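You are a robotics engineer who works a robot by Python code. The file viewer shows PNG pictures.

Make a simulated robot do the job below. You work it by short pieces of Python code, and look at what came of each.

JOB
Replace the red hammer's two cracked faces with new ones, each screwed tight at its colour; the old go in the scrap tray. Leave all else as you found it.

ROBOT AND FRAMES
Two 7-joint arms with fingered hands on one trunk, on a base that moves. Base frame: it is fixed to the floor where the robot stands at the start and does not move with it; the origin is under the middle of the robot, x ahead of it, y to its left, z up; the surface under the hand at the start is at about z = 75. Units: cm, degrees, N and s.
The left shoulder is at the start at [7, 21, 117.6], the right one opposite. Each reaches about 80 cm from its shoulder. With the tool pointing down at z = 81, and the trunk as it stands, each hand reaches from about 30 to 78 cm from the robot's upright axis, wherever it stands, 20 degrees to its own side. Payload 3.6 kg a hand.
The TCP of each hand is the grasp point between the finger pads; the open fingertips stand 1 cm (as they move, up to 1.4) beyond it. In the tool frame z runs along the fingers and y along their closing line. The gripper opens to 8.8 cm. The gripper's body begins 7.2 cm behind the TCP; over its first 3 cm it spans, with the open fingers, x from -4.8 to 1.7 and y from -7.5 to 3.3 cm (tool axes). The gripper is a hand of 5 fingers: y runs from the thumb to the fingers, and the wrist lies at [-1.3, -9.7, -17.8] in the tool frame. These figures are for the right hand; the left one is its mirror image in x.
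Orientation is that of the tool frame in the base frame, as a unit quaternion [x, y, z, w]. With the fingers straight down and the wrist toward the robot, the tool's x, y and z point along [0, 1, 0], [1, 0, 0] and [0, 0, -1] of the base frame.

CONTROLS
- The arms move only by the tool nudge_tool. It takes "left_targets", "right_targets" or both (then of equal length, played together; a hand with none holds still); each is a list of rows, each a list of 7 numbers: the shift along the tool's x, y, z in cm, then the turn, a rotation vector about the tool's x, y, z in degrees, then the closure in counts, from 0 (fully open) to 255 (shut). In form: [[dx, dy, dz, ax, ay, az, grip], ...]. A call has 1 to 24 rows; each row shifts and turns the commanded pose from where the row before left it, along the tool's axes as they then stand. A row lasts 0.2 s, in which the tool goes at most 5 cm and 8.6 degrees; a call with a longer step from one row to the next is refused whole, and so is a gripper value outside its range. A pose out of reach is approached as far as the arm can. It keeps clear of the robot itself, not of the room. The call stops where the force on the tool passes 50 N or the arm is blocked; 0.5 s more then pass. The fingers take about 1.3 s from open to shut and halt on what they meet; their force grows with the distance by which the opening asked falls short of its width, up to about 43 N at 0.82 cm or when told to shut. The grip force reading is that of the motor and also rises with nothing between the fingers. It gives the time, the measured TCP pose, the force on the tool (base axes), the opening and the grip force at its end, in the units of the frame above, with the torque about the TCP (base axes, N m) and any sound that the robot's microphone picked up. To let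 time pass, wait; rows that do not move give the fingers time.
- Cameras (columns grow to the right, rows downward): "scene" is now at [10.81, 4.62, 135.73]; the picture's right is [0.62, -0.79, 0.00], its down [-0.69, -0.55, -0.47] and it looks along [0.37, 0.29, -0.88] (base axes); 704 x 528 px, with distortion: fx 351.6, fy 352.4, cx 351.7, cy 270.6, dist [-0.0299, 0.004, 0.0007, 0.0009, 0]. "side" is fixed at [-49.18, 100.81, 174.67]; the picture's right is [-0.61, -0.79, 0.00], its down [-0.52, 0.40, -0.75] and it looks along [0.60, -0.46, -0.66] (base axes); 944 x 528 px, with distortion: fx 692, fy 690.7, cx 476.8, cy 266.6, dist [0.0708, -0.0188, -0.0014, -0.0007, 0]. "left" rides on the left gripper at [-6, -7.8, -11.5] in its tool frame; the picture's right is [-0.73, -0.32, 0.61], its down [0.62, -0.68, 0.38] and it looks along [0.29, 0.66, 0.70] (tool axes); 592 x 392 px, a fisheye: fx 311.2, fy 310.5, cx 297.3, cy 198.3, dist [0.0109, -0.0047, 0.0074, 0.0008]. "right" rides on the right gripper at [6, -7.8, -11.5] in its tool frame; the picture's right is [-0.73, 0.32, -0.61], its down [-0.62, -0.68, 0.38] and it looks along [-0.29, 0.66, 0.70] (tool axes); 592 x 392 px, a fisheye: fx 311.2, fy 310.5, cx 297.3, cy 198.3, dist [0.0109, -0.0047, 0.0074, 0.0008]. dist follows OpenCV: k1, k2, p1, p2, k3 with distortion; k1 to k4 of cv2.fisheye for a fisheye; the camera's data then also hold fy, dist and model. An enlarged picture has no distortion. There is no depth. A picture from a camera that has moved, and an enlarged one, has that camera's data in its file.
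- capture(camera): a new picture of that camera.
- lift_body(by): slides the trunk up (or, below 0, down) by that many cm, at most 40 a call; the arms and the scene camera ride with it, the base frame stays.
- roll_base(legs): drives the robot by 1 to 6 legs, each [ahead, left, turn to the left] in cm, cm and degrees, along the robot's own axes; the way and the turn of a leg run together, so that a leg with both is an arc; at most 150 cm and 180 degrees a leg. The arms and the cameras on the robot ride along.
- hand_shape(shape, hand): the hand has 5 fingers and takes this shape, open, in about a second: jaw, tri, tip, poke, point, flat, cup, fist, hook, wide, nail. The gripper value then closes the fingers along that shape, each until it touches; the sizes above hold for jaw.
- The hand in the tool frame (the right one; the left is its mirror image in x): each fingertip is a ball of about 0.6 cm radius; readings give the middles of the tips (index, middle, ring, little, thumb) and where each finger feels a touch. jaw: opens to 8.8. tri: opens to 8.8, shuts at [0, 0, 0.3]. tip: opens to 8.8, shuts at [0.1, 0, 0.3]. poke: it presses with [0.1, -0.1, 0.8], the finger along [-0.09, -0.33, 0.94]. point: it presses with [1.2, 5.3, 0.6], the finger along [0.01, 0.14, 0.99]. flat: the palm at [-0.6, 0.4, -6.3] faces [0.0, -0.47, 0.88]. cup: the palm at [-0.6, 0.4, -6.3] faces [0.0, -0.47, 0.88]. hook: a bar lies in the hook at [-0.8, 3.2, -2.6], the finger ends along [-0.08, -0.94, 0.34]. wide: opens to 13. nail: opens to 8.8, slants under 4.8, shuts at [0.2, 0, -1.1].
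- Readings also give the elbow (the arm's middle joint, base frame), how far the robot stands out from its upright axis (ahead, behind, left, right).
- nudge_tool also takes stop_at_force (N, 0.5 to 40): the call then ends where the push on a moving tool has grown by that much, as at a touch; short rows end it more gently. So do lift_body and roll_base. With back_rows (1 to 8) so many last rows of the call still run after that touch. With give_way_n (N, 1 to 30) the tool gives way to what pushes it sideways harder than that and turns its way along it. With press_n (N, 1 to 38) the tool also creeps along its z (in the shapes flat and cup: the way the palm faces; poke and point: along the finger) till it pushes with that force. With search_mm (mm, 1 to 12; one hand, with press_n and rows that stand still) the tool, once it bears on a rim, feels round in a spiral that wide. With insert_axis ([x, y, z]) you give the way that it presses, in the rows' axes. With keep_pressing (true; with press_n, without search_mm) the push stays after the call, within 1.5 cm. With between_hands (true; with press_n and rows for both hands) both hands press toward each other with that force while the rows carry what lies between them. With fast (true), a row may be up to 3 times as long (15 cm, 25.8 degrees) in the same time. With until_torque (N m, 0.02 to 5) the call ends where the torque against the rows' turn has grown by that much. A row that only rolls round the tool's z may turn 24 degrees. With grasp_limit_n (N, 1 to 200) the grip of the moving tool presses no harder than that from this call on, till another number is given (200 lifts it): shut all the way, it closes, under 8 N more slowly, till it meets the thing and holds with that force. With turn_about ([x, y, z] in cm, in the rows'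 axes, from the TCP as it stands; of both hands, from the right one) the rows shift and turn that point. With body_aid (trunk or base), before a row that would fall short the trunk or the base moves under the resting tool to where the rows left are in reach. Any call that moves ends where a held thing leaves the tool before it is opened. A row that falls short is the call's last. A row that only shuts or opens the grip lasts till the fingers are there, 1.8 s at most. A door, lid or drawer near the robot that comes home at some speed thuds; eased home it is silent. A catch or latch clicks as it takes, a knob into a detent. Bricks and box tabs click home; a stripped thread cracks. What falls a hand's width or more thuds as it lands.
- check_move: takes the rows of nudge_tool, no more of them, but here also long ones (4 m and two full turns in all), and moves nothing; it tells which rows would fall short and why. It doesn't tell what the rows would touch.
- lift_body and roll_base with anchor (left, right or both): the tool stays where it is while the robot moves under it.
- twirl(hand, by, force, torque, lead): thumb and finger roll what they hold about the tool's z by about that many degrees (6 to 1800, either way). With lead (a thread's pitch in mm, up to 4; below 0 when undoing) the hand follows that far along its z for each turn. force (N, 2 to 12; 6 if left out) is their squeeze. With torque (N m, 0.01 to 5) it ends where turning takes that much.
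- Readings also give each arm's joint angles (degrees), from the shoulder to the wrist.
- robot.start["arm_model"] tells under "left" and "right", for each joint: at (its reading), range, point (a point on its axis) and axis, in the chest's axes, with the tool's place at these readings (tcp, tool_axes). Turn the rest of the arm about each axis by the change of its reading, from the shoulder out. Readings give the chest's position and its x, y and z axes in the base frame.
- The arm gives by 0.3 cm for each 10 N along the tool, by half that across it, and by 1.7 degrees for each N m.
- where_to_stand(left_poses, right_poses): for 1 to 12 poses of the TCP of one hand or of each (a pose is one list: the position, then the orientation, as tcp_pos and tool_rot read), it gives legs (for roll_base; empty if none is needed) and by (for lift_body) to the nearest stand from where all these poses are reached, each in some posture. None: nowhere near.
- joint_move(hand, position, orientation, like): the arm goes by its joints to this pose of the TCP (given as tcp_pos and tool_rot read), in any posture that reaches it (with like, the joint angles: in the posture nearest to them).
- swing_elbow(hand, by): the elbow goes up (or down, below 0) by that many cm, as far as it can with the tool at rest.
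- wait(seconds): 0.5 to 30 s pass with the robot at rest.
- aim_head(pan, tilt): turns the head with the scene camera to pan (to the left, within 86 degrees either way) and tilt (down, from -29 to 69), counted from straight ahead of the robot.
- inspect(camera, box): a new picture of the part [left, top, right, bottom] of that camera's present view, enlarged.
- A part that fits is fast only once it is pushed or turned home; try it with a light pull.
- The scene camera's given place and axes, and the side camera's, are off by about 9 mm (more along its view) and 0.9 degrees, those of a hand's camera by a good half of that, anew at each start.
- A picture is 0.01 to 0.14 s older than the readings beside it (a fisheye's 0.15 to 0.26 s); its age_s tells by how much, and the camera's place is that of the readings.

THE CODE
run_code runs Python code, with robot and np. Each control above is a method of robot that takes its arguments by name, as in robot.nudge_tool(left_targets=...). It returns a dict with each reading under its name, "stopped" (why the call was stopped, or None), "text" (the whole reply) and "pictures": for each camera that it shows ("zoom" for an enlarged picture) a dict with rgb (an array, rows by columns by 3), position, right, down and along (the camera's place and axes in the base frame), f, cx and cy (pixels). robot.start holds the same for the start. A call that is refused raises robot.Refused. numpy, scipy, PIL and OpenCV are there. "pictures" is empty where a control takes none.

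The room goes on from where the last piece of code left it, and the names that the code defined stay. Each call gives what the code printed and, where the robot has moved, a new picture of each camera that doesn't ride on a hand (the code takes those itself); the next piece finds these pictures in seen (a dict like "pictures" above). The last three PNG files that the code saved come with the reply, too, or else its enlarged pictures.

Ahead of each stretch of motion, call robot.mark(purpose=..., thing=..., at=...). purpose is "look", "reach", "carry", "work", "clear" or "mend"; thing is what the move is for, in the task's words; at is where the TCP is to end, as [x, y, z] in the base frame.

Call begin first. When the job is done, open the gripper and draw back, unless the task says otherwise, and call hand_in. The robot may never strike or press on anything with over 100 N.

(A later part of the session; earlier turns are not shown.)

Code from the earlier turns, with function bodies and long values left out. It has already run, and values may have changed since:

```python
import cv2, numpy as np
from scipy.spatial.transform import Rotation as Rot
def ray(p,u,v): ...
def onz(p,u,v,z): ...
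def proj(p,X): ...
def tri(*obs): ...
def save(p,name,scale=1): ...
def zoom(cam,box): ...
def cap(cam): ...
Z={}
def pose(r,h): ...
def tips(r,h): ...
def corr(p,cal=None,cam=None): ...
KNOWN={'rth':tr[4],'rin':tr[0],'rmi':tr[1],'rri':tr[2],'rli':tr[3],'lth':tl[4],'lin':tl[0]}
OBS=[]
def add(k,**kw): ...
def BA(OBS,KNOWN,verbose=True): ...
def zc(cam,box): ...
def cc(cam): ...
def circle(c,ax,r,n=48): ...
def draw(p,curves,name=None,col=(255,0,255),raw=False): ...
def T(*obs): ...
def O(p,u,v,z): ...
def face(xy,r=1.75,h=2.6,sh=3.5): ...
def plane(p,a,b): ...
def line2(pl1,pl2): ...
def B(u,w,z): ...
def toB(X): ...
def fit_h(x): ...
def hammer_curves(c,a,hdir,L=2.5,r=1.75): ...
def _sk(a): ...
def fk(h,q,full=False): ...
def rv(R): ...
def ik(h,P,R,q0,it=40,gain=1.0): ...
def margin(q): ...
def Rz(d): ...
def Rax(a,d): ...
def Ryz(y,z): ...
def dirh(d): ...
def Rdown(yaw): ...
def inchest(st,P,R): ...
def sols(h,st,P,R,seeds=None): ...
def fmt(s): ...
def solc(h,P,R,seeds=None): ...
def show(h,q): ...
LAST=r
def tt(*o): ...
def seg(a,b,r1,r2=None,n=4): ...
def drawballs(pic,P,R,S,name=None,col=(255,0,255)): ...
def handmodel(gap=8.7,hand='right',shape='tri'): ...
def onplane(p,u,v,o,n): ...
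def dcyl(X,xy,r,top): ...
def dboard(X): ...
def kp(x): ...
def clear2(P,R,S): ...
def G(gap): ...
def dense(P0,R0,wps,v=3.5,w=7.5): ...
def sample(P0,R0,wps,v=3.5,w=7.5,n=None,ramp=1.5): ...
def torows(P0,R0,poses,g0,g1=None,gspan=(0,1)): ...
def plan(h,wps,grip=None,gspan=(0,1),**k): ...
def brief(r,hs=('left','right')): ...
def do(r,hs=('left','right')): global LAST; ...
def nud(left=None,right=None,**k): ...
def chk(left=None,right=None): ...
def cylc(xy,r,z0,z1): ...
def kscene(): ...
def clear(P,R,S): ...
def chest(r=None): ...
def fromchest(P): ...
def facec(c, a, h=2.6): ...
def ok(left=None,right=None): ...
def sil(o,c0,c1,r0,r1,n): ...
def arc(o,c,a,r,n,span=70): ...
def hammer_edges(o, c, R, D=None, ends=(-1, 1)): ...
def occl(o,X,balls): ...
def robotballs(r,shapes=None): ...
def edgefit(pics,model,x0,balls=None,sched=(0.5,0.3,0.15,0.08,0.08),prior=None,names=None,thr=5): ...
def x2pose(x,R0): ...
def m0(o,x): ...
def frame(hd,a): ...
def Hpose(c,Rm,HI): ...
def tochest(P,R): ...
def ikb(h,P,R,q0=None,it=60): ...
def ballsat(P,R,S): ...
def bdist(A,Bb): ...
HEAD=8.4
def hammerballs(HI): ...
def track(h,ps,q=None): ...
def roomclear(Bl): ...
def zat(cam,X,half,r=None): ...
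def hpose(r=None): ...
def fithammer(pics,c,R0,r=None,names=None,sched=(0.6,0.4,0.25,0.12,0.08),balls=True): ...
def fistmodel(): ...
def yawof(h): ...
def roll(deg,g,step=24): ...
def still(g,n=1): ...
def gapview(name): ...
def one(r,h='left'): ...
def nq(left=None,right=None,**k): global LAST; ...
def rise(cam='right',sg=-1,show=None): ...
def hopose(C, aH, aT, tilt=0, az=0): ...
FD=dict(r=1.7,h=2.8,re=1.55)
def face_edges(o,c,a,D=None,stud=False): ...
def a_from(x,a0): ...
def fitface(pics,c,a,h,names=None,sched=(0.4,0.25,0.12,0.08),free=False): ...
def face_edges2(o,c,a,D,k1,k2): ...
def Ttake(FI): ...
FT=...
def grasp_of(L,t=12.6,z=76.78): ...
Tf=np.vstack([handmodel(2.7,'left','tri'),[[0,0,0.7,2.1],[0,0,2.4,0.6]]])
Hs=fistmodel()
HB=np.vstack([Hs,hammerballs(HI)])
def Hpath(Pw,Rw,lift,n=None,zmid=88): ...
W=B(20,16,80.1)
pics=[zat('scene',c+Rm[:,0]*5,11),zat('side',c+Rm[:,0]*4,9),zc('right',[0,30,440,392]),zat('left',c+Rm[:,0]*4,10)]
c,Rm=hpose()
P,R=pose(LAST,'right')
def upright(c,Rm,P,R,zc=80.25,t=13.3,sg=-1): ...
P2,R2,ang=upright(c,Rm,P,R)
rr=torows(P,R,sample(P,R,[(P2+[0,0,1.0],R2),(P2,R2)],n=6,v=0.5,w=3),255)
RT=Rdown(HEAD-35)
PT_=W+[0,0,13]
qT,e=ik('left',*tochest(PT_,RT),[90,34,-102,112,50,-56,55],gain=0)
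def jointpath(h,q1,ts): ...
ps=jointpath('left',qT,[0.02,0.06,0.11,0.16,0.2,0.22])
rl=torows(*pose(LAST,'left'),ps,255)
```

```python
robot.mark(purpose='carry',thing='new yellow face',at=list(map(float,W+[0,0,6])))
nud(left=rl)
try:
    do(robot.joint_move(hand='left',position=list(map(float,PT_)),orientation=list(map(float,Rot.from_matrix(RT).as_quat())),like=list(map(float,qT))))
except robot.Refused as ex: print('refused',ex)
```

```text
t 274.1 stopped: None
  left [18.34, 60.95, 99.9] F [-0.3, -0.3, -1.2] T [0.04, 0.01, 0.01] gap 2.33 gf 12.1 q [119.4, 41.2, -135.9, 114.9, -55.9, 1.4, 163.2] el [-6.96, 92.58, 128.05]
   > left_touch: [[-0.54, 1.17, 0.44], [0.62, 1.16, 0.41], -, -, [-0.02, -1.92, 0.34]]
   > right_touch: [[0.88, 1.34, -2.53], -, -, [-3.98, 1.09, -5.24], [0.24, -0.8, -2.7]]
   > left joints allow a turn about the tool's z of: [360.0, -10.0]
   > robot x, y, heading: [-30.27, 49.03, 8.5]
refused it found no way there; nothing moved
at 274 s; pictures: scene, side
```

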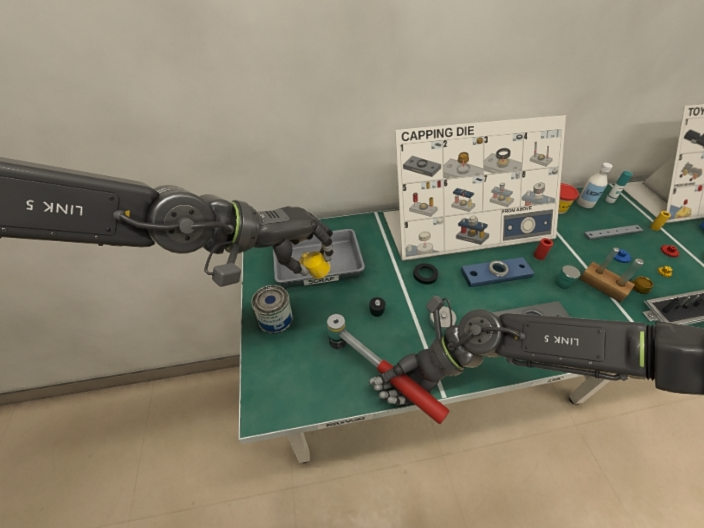

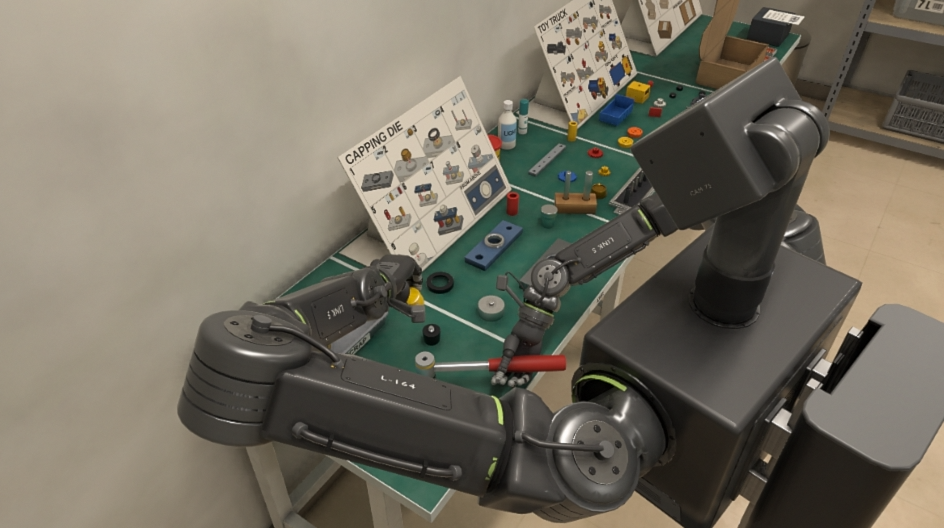

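```python
ts=np.cumsum([0.3,0.6]+[1]*11+[0.7,0.35]);ts=ts/ts[-1]
ps=jointpath('left',qT,ts);rl=torows(*pose(LAST,'left'),ps,255)
print(np.linalg.norm(np.array(rl)[:,3:6],axis=1).max(),np.linalg.norm(np.array(rl)[:,:3],axis=1).max(),min(bdist(ballsat(*a,Tf),ballsat(*pose(LAST,'right'),HB)) for a in ps))
if ok(left=rl):
    nud(left=rl)
    c,Rm=hpose();c[2]=80.25;Rm=frame(Rm[:,0]*[1,1,0],np.array([0,0,-1.]))
    pics=[zat('scene',c+[0,0,5],9),zat('side',c+[0,0,5],9),zat('right',c+[0,0,5],9),zat('left',c+[0,0,3],7)]
    HI=fithammer(pics,c,Rm,names=['a.png','b.png','c.png',None],sched=(0.8,0.5,0.25,0.12,0.08))
```

```text
7.014474185703233 2.411517279283997 3.204962307565478
t 277.7 stopped: None
  left [19.43, 58.8, 92.99] F [-1.0, -0.6, -0.2] T [0.03, 0.03, 0.03] gap 2.32 gf 11.9 q [122.9, 13.8, -144.7, 111.2, 46.7, -21.9, 95.0] el [-1.08, 80.49, 132.17]
   > left_touch: [[-0.46, 1.16, 0.27], [0.56, 1.23, 0.39], -, -, [-0.02, -1.9, 0.33]]
   > right_touch: [[0.91, 1.4, -2.92], -, -, [-3.93, 0.98, -5.25], [0.29, -0.77, -2.71]]
   > left joints allow a turn about the tool's z of: [10.0, -120.0]
   > robot x, y, heading: [-30.27, 49.03, 8.5]
fit n [66, 0, 85, 62] median 0.022
head [19.41 58.74 80.  ] axis [-0.05 -0.01 -1.  ] handle [-0.57 -0.82  0.03]
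in hand [12.81  2.15  2.77] axis [-0.22  0.97  0.13] handle [-0.88 -0.14 -0.45]
at 278 s; pictures: scene, side, a.png, b.png, c.png
```

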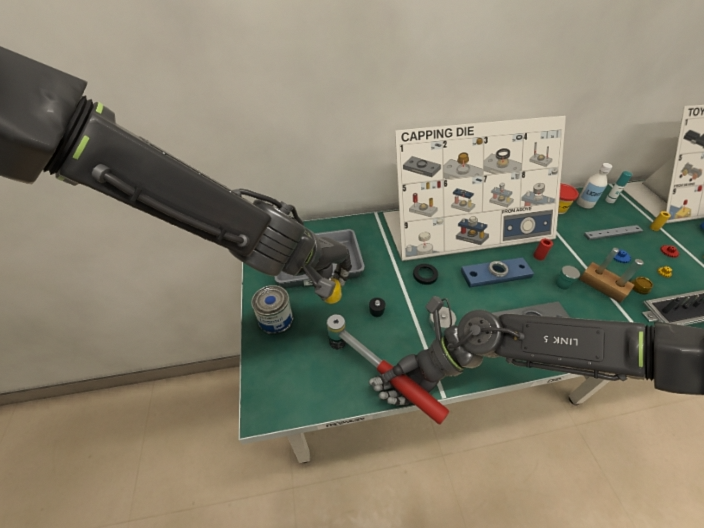

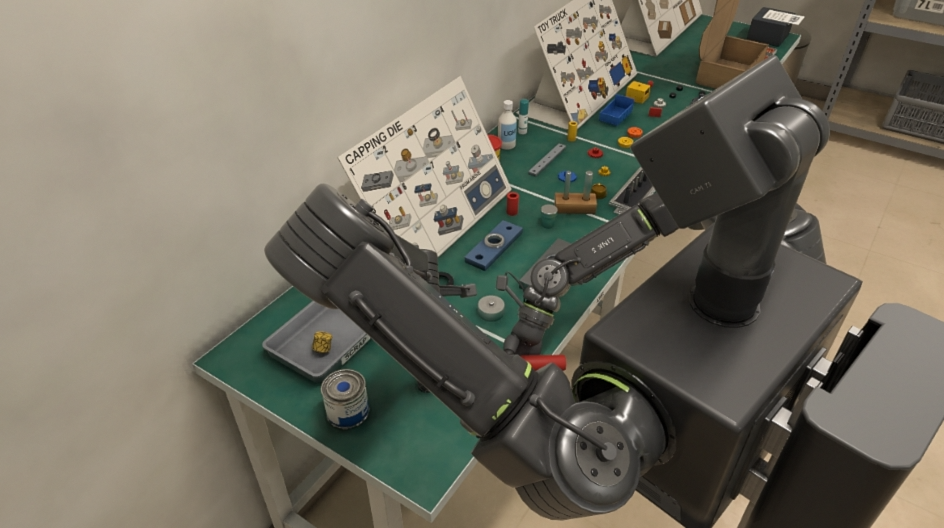

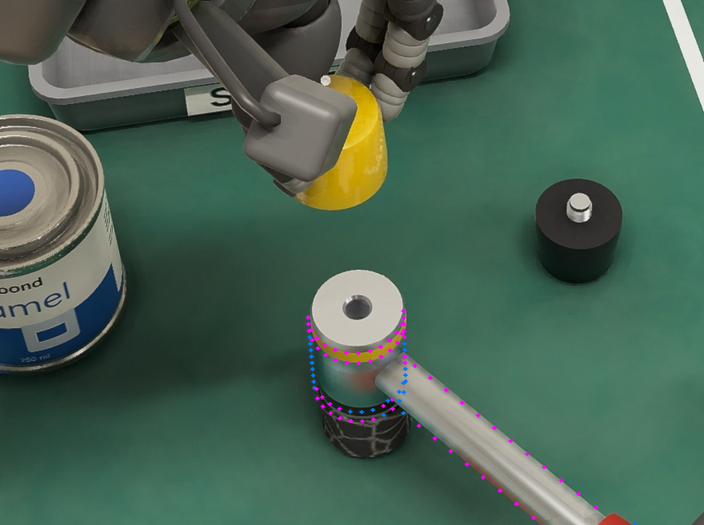

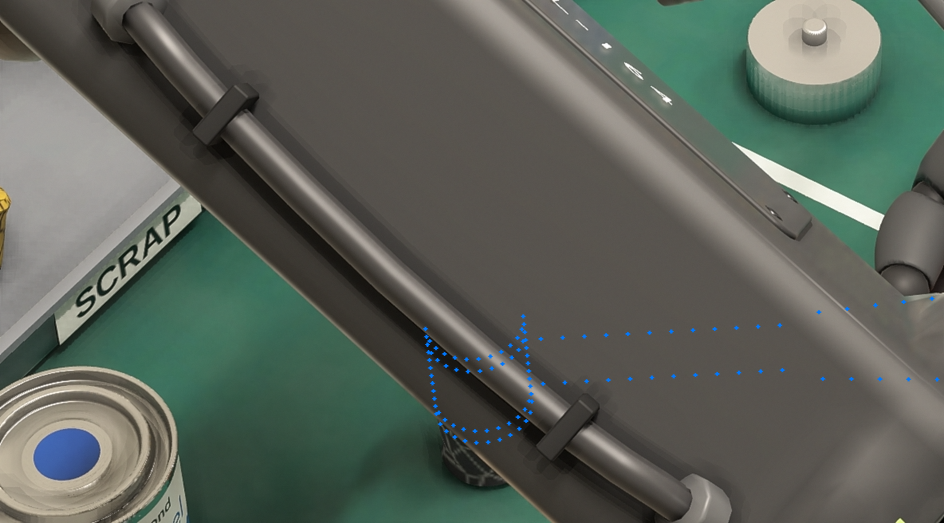

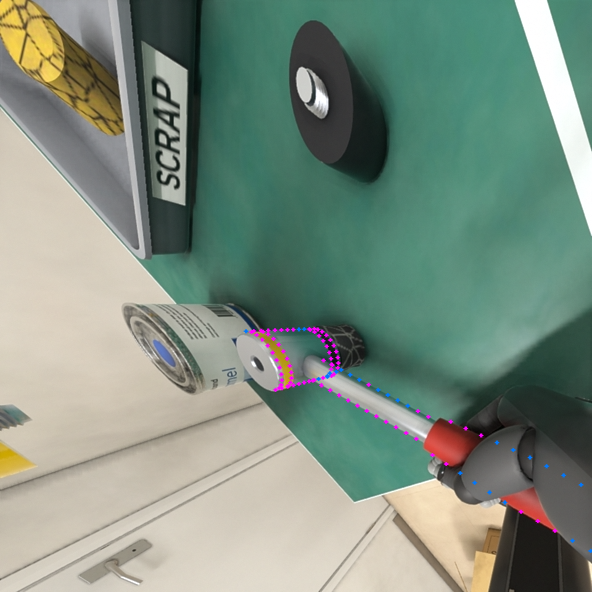

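```python
import inspect as _i
print(LAST['text'])
ps=cc('scene'); save(ps,'s.png',1.5)
pr=cc('right'); save(pr,'r.png',1.5)
pl=cc('left'); save(pl,'l.png',1.5)
```

```text
time: 277.7
left_tcp_pos: [19.43, 58.8, 92.99]
left_tool_rot: [0.851, 0.525, 0.002, 0.001]
left_force: [-1.0, -0.6, -0.2]
left_ft_torque: [0.03, 0.03, 0.03]
left_finger_gap: 2.32
left_finger_force: 11.9
left_shape: tri
left_fingertips: [[-0.65, 1.51, 0.34], [0.57, 1.6, 0.36], [2.12, -0.4, -5.47], [3.09, -0.51, -5.85], [0.06, -2.19, 0.2]]
left_touch: [[-0.46, 1.16, 0.27], [0.56, 1.23, 0.39], -, -, [-0.02, -1.9, 0.33]]
left_joint angles: [122.9, 13.8, -144.7, 111.2, 46.7, -21.9, 95.0]
left_elbow: [-1.08, 80.49, 132.17]
right_tcp_pos: [9.31, 50.11, 80.14]
right_tool_rot: [0.704, 0.248, -0.105, -0.657]
right_force: [-1.0, 0.3, -2.4]
right_ft_torque: [0.21, -0.03, 0.09]
right_finger_gap: 0.07
right_finger_force: 43.2
right_shape: jaw
right_fingertips: [[0.59, 0.36, 0.27], [-0.69, -0.03, -0.08], [-2.21, -0.24, -0.34], [-3.43, -0.29, -1.32], [0.13, 0.19, -0.14]]
right_touch: [[0.91, 1.4, -2.92], -, -, [-3.93, 0.98, -5.25], [0.29, -0.77, -2.71]]
right_joint angles: [62.8, 47.2, -103.4, 98.1, -60.1, 36.0, -95.2]
right_elbow: [2.57, 11.75, 106.73]
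left joints allow a turn about the tool's z of: [10.0, -120.0]
trunk travel left (down, up): [-71.4, 22.6]
robot x, y, heading: [-30.27, 49.03, 8.5]
stands out: [55.3, 26.7, 33.4, 48.8]
chest position: [-29.94, 49.21, 117.81]
chest axes: [[0.9892, 0.1466, -0.0032], [-0.1466, 0.9892, 0.0005], [0.0032, -0.0001, 1.0]]
head pan, tilt: [-0.1, 47.9]
at 278 s; pictures: s.png, r.png, l.png
```

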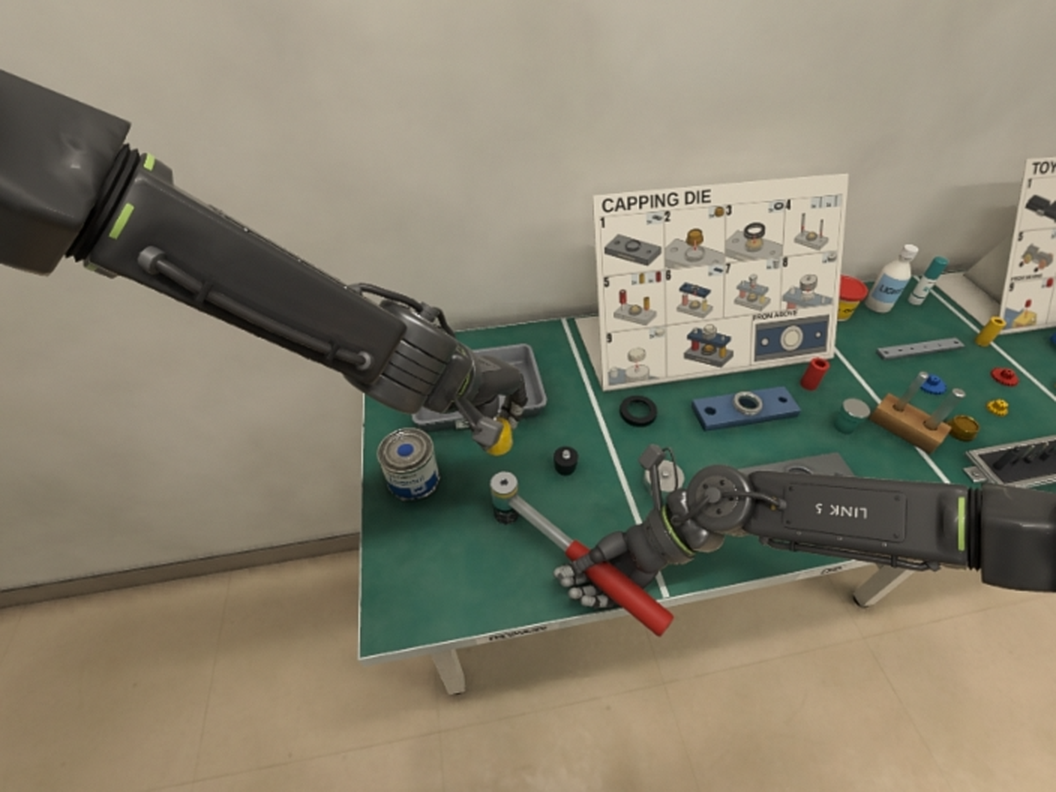

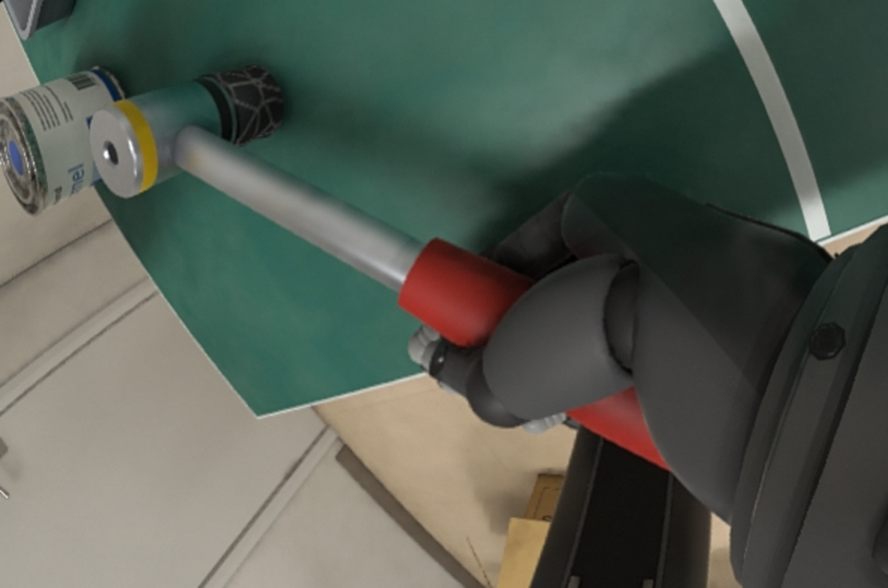

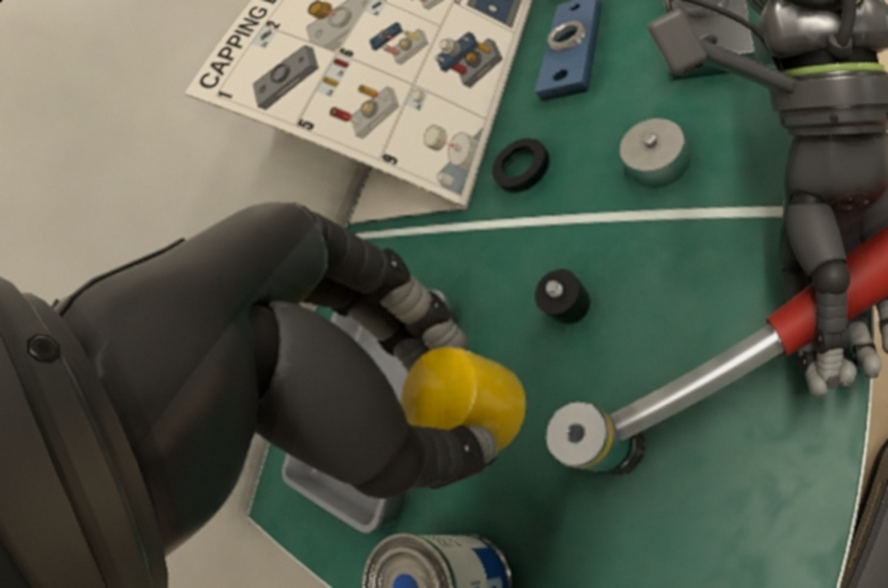

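```python
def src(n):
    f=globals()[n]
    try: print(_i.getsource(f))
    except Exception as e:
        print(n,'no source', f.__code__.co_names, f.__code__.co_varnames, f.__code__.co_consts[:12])
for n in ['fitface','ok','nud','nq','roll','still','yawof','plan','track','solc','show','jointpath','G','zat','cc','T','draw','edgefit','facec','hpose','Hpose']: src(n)
print(FT, HI)
```

```text
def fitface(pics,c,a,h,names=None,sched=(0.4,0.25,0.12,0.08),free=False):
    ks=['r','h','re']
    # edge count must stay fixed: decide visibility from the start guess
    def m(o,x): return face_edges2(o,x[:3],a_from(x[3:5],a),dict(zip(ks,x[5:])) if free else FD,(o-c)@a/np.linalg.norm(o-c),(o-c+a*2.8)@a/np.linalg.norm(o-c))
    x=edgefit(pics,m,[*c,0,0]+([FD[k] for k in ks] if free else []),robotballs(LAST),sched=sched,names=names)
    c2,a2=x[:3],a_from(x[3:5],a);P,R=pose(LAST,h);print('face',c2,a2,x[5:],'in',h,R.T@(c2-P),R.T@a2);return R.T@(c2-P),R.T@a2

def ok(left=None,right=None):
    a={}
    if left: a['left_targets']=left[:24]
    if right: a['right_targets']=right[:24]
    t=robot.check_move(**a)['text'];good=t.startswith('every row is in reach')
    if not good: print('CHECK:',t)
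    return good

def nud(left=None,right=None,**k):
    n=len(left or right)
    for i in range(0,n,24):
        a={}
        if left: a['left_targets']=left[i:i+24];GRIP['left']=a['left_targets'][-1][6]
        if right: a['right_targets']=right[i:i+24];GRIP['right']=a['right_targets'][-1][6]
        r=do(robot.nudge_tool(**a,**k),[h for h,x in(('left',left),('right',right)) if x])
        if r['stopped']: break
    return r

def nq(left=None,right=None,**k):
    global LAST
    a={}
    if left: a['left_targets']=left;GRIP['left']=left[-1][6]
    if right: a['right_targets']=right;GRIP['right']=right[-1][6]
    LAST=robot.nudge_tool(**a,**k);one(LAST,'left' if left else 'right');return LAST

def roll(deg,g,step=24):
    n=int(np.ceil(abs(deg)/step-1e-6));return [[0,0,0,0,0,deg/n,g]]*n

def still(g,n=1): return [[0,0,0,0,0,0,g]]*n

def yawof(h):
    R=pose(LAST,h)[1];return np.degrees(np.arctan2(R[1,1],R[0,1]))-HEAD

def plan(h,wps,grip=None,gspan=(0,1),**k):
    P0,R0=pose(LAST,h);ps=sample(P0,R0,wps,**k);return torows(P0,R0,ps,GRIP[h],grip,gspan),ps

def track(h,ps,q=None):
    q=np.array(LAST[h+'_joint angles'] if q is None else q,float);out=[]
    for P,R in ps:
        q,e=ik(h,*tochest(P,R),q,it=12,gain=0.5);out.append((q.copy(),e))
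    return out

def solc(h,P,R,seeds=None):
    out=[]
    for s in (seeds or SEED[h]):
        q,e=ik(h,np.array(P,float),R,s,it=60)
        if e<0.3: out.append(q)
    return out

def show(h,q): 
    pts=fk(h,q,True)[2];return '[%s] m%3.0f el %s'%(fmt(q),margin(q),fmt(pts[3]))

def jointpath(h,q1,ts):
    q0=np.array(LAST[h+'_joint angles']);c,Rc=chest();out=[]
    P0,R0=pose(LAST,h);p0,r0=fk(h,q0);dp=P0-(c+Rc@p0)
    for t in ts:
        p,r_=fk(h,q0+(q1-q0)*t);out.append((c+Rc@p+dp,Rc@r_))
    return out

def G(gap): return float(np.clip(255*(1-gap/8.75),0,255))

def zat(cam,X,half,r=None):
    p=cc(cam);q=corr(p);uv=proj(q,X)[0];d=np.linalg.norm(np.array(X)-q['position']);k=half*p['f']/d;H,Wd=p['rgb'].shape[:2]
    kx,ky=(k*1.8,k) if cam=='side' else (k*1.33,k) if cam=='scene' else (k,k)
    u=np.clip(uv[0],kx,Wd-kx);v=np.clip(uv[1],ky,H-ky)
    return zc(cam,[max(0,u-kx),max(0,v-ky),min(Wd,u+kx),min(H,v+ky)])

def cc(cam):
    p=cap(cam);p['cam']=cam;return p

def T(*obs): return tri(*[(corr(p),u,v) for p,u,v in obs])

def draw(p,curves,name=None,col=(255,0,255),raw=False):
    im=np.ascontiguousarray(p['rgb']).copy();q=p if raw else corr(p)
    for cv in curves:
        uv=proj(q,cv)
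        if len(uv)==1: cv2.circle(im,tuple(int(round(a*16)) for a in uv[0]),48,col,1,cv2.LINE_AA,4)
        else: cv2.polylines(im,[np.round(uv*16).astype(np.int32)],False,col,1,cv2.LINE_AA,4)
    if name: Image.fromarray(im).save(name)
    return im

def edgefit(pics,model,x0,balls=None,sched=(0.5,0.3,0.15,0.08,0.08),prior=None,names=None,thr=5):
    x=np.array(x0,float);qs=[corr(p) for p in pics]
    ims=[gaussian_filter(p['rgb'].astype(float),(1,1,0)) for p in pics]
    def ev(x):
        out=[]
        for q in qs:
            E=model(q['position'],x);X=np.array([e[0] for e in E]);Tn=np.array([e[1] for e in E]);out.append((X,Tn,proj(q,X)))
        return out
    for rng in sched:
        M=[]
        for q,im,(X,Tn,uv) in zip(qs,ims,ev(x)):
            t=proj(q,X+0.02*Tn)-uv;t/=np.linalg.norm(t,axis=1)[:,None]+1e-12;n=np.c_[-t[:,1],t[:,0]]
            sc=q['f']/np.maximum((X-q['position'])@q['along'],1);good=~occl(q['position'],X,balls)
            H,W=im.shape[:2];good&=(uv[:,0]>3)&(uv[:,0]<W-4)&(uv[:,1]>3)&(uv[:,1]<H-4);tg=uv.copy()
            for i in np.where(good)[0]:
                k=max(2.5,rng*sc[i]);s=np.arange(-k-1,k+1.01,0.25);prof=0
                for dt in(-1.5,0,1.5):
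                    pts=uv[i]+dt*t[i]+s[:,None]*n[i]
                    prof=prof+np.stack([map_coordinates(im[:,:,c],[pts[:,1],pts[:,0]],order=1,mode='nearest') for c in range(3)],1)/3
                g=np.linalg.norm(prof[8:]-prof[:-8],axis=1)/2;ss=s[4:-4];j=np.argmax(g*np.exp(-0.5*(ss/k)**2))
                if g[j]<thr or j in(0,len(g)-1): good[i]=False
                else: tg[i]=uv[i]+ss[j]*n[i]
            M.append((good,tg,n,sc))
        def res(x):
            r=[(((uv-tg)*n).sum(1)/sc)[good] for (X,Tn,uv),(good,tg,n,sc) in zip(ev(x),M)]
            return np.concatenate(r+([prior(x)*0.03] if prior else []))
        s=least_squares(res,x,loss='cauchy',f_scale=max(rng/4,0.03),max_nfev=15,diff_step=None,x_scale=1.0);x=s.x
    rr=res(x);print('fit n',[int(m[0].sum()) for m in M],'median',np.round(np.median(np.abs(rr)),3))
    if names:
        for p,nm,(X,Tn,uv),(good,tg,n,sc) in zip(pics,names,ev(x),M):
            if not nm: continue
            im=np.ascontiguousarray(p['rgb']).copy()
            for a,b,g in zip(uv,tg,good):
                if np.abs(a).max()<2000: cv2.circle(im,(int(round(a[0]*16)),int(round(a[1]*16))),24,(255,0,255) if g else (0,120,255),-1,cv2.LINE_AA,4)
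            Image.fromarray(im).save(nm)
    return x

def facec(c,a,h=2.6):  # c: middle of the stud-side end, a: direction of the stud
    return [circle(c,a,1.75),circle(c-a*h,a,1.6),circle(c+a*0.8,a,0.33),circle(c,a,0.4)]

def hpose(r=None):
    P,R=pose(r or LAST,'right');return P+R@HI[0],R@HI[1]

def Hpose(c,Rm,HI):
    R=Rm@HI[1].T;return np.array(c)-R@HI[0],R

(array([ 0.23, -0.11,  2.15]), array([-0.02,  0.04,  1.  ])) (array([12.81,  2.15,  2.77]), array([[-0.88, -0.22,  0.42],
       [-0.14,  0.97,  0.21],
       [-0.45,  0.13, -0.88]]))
at 278 s; pictures: none, as the robot has not moved
```

```python
robot.mark(purpose='carry',thing='new yellow face',at=[19.4,58.8,86.6])
r=do(robot.swing_elbow(hand='left',by=-22),['left'])
print(r['stopped'], r['left_joint angles'], r['left_elbow'], r['left_tcp_pos'])
P,R=pose(LAST,'left')
ps=[cc('left'),zat('scene',P+R@np.array([0,0,1.]),5),zat('side',P+R@np.array([0,0,1.]),6)]
FT2=fitface(ps,P+R@FT[0],R@FT[1],'left',names=['a.png','b.png','c.png'])
```

```text
t 279.6 stopped: None
  left [19.48, 59.04, 93.03] F [0.0, -0.2, -0.4] T [-0.01, -0.01, -0.01] gap 2.32 gf 11.7 q [72.1, 35.2, -81.5, 111.3, 50.6, -65.4, 44.3] el [-3.66, 90.0, 109.76]
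   > left_touch: [[-0.47, 1.34, 0.21], [0.57, 1.17, 0.36], -, -, [-0.03, -1.74, 0.32]]
   > right_touch: [[0.93, 1.43, -2.95], -, -, [-3.97, 0.89, -5.29], [0.35, -0.81, -2.75]]
   > robot x, y, heading: [-30.27, 49.03, 8.5]
None [72.1, 35.2, -81.5, 111.3, 50.6, -65.4, 44.3] [-3.66, 90.0, 109.76] [19.48, 59.04, 93.03]
fit n [32, 22, 11] median 0.014
face [19.36 59.1  90.79] [ 0.05 -0.04 -1.  ] [] in left [-0.01 -0.14  2.24] [-0.02  0.06  1.  ]
at 280 s; pictures: scene, side, a.png, b.png, c.png
```

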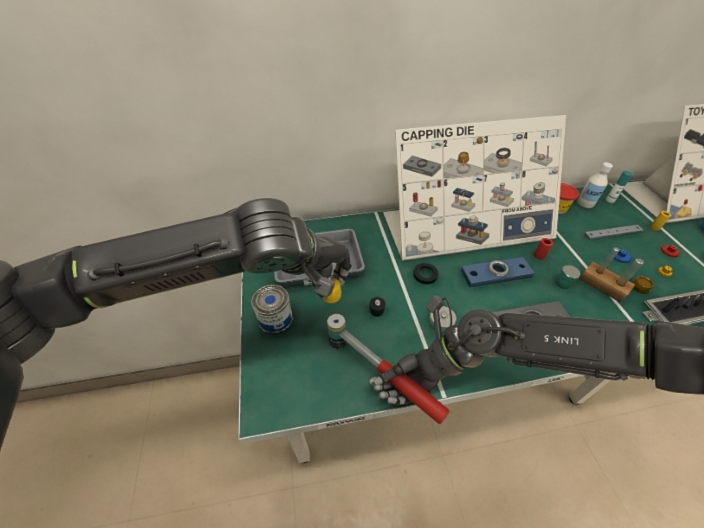

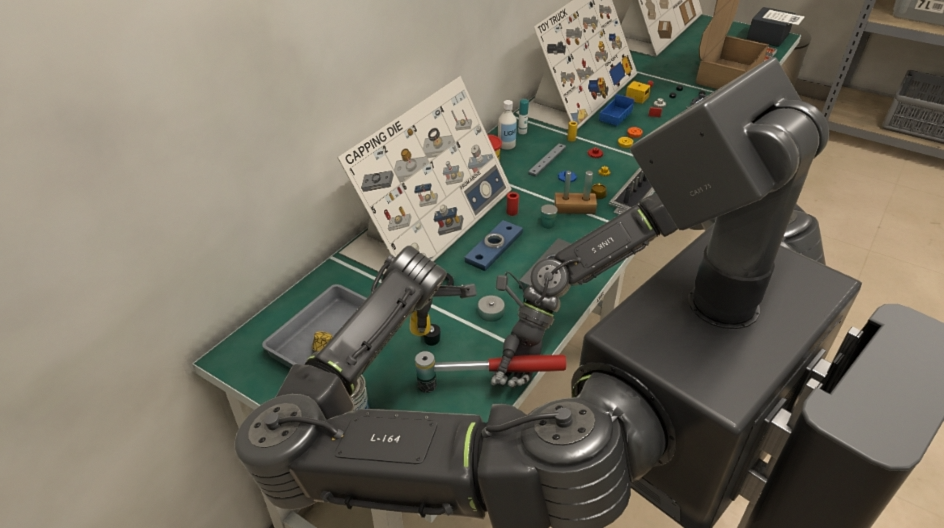

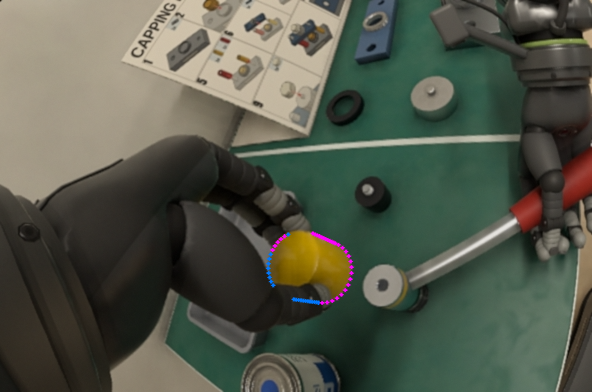

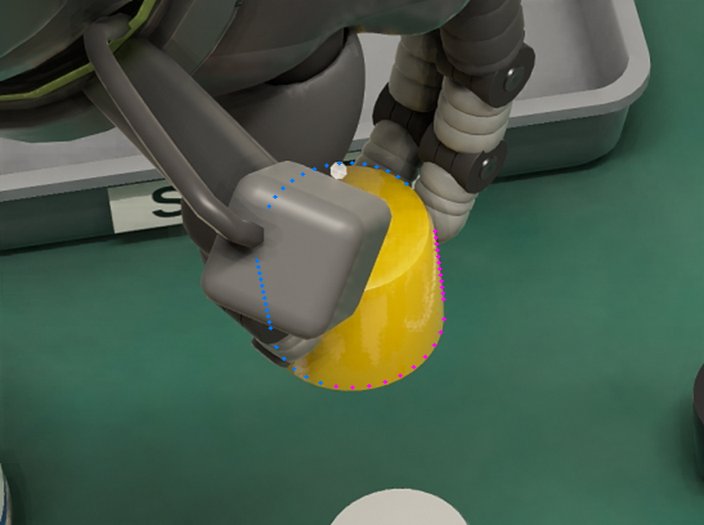

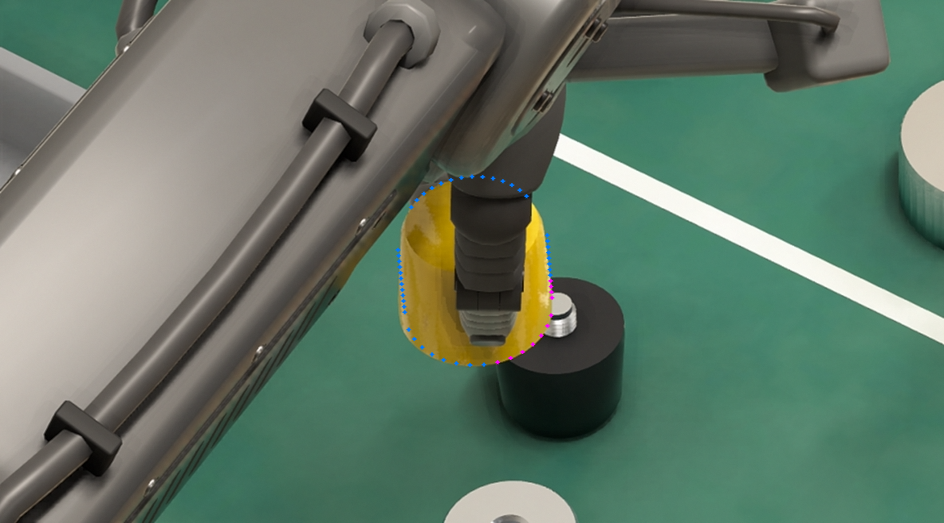

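```python
FT=FT2
c,Rm=hpose()
ps=[cc('right'),zat('scene',c,6),zat('side',c,7),cc('left')]
HI2=fithammer(ps,c,Rm,names=['a.png','b.png','c.png',None],sched=(0.3,0.2,0.12,0.08))
print(HI2)
```

```text
fit n [84, 62, 90, 90] median 0.03
head [19.51 58.56 80.14] axis [-0.02 -0.02 -1.  ] handle [-0.58 -0.81  0.02]
in hand [12.83  2.01  2.57] axis [-0.2   0.97  0.11] handle [-0.89 -0.13 -0.44]
(array([12.83,  2.01,  2.57]), array([[-0.89, -0.2 ,  0.41],
       [-0.13,  0.97,  0.18],
       [-0.44,  0.11, -0.89]]))
at 280 s; pictures: a.png, b.png, c.png
```

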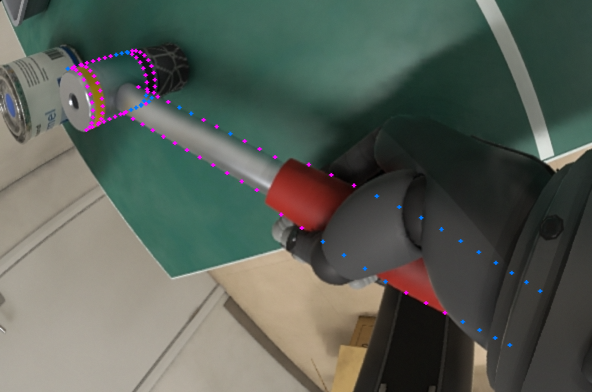

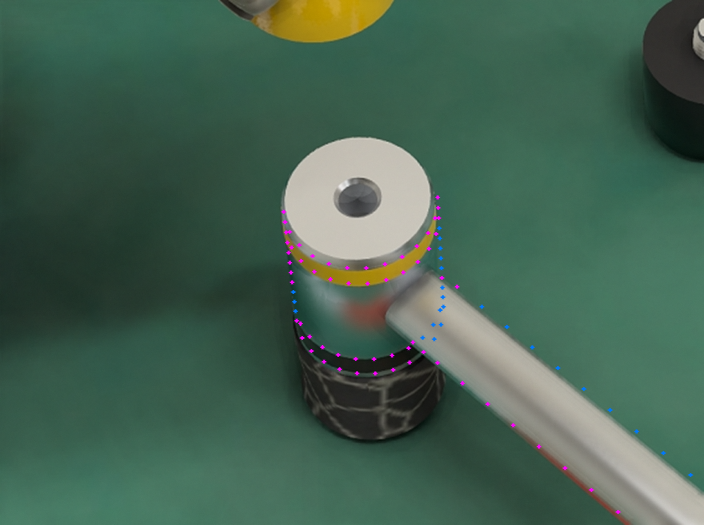

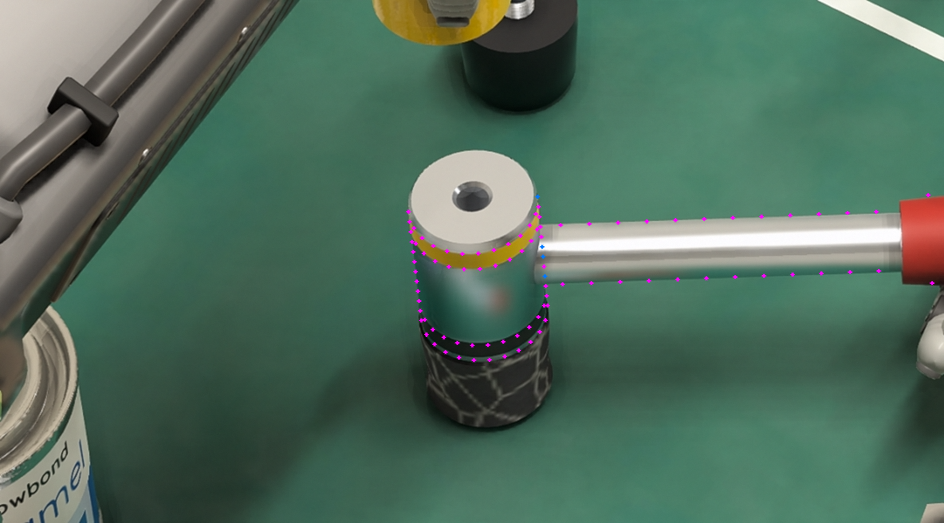

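```python
HI=HI2
hole=T((ps[1],357,197.5),(ps[2],472,196)); print(hole)
c,Rm=hpose(); ax=Rm[:,1]; print(c-ax*2.45, ax)
hole=np.array(hole[0] if isinstance(hole,tuple) else hole)
from scipy.spatial.transform import Rotation as Rot
def align(a,b):
    a=a/np.linalg.norm(a);b=b/np.linalg.norm(b);v=np.cross(a,b);s=np.linalg.norm(v)
    return np.eye(3) if s<1e-9 else Rot.from_rotvec(v/s*np.arctan2(s,a@b)).as_matrix()
P,R=pose(LAST,'left')
axd=np.array([-0.02,-0.015,-1]);axd/=np.linalg.norm(axd)
R1=align(R@FT[1],axd)@R
P1=hole-axd*(0.8+0.7)-R1@FT[0]
print(P1,R1)
rows,pp=plan('left',[(P1,R1)],v=2.0)
print(len(rows),ok(left=rows))
for q,e in track('left',pp)[-1:]: print(show('left',q),e)
```

```text
(array([19.44, 58.64, 82.68]), [0.03, 0.03])
[19.54 58.6  82.59] [-0.02 -0.02 -1.  ]
[19.74 58.55 86.4 ] [[ 0.45  0.89 -0.07]
 [ 0.89 -0.45  0.03]
 [-0.   -0.07 -1.  ]]
5 True
[   74    32   -93   103    51   -57    46] m 24 el    33    35    -8 2.4034213069041515e-14
at 280 s; pictures: scene, side
```

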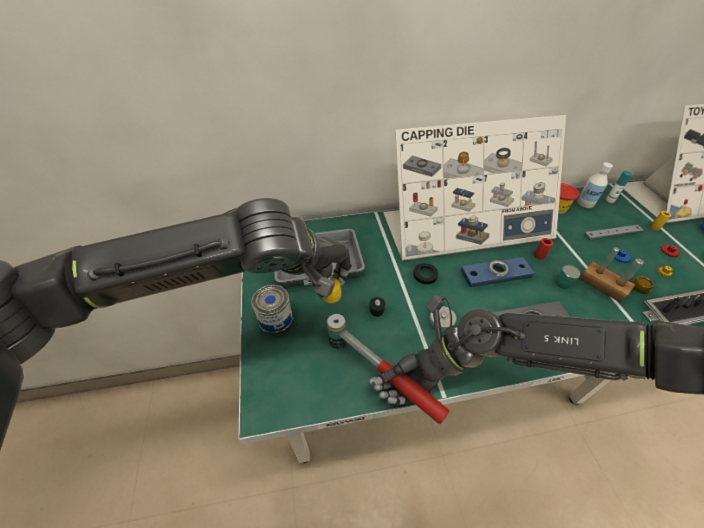

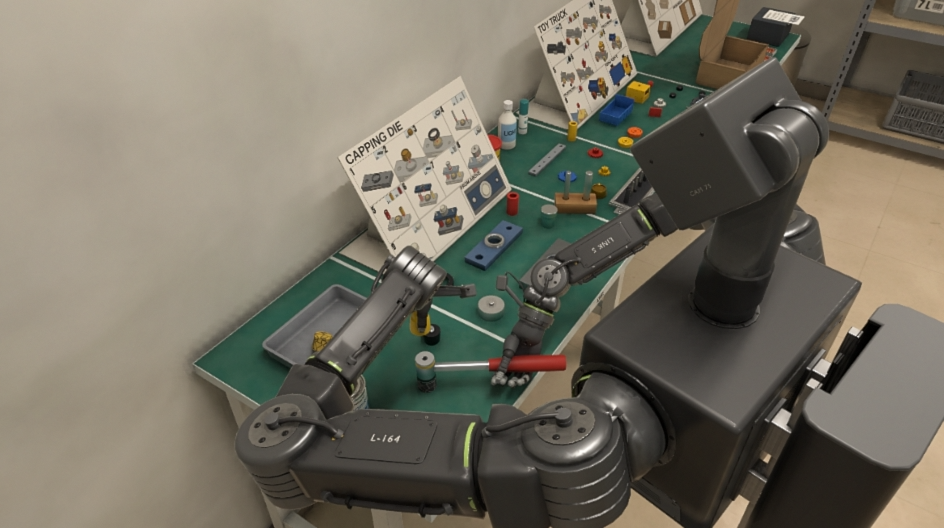

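```python
robot.mark(purpose='carry',thing='new yellow face',at=list(np.round(P1,1)))
nud(left=rows)
robot.wait(seconds=0.5) if False else None
P,R=pose(LAST,'left')
ps=[cc('right'),zat('scene',hole+[0,0,1.],5),zat('side',hole+[0,0,1.],5),cc('left')]
FT2=fitface(ps,P+R@FT[0],R@FT[1],'left',names=['a.png','b.png','c.png',None])
```

```text
t 281.2 stopped: None
  left [19.82, 58.52, 86.26] F [0.5, -0.8, -0.4] T [-0.03, 0.02, 0.0] gap 2.31 gf 12.0 q [66.7, 31.5, -84.5, 103.4, 47.9, -61.8, 42.2] el [-3.12, 88.04, 106.89]
   > left_touch: [[-0.47, 1.28, 0.33], [0.59, 1.17, 0.39], -, -, [0.07, -1.78, 0.39]]
   > right_touch: [[0.93, 1.38, -2.85], -, -, [-3.95, 0.92, -5.23], [0.33, -0.82, -2.76]]
   > left joints allow a turn about the tool's z of: [100.0, -120.0]
   > robot x, y, heading: [-30.27, 49.03, 8.5]
fit n [27, 11, 17, 31] median 0.017
face [19.45 58.84 83.99] [-0.08  0.08 -0.99] [] in left [ 0.13 -0.31  2.29] [ 0.04 -0.03  1.  ]
at 281 s; pictures: scene, side, a.png, b.png, c.png
```

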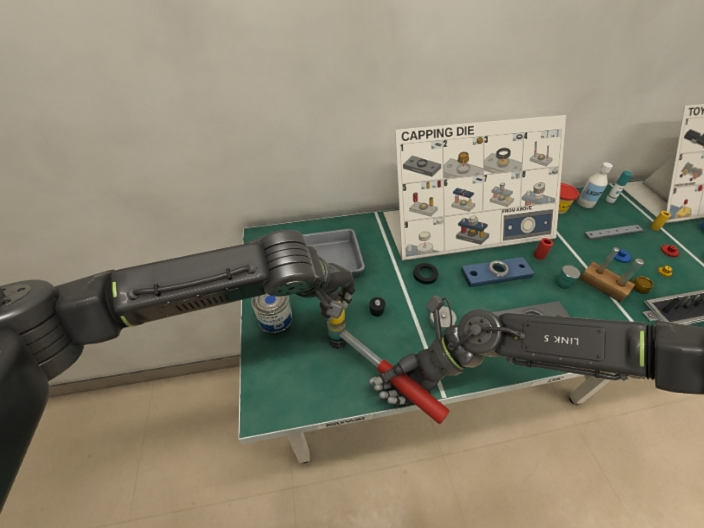

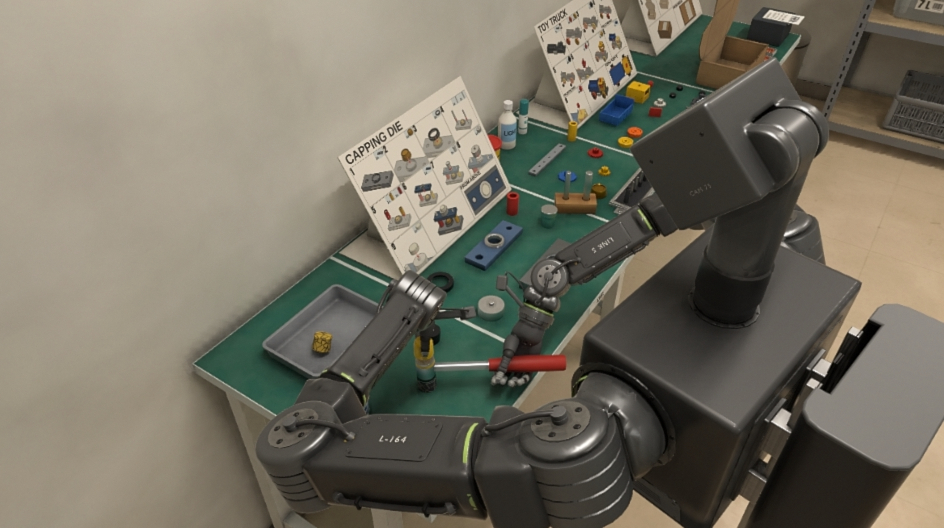

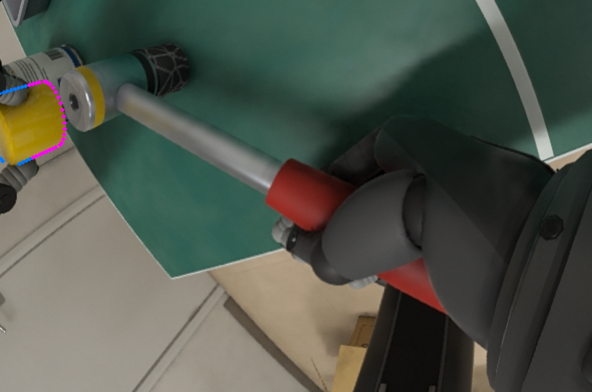

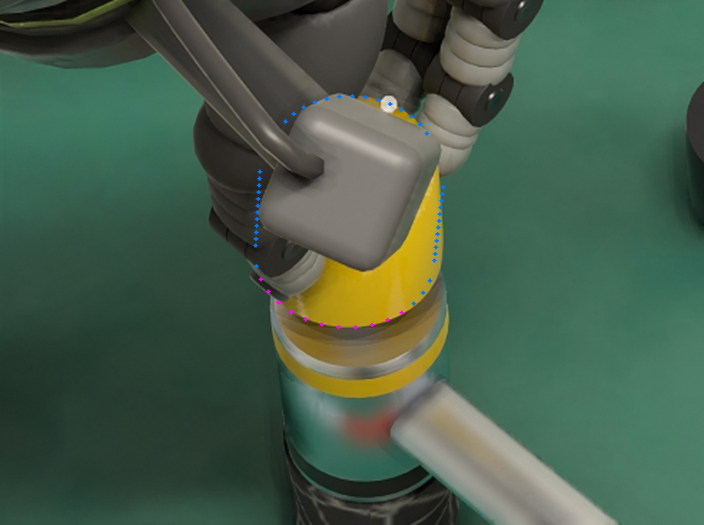

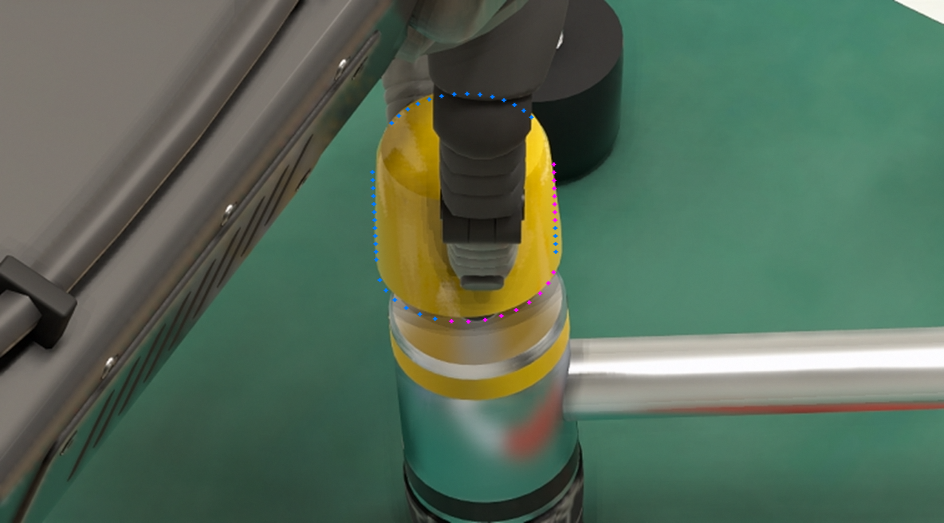

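```python
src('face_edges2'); print(FD)
zr=zc('right',[0,50,130,180]); save(zr,'r.png')
zl=zat('left',hole+[0,0,2.],4.5); save(zl,'l.png')
```

```text
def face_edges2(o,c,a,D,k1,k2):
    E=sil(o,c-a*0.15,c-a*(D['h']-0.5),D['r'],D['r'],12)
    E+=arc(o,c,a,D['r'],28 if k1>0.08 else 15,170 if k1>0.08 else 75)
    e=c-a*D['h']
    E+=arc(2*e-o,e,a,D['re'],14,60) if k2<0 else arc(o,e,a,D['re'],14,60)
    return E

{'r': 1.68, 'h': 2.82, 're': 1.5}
at 281 s; pictures: r.png, l.png
```

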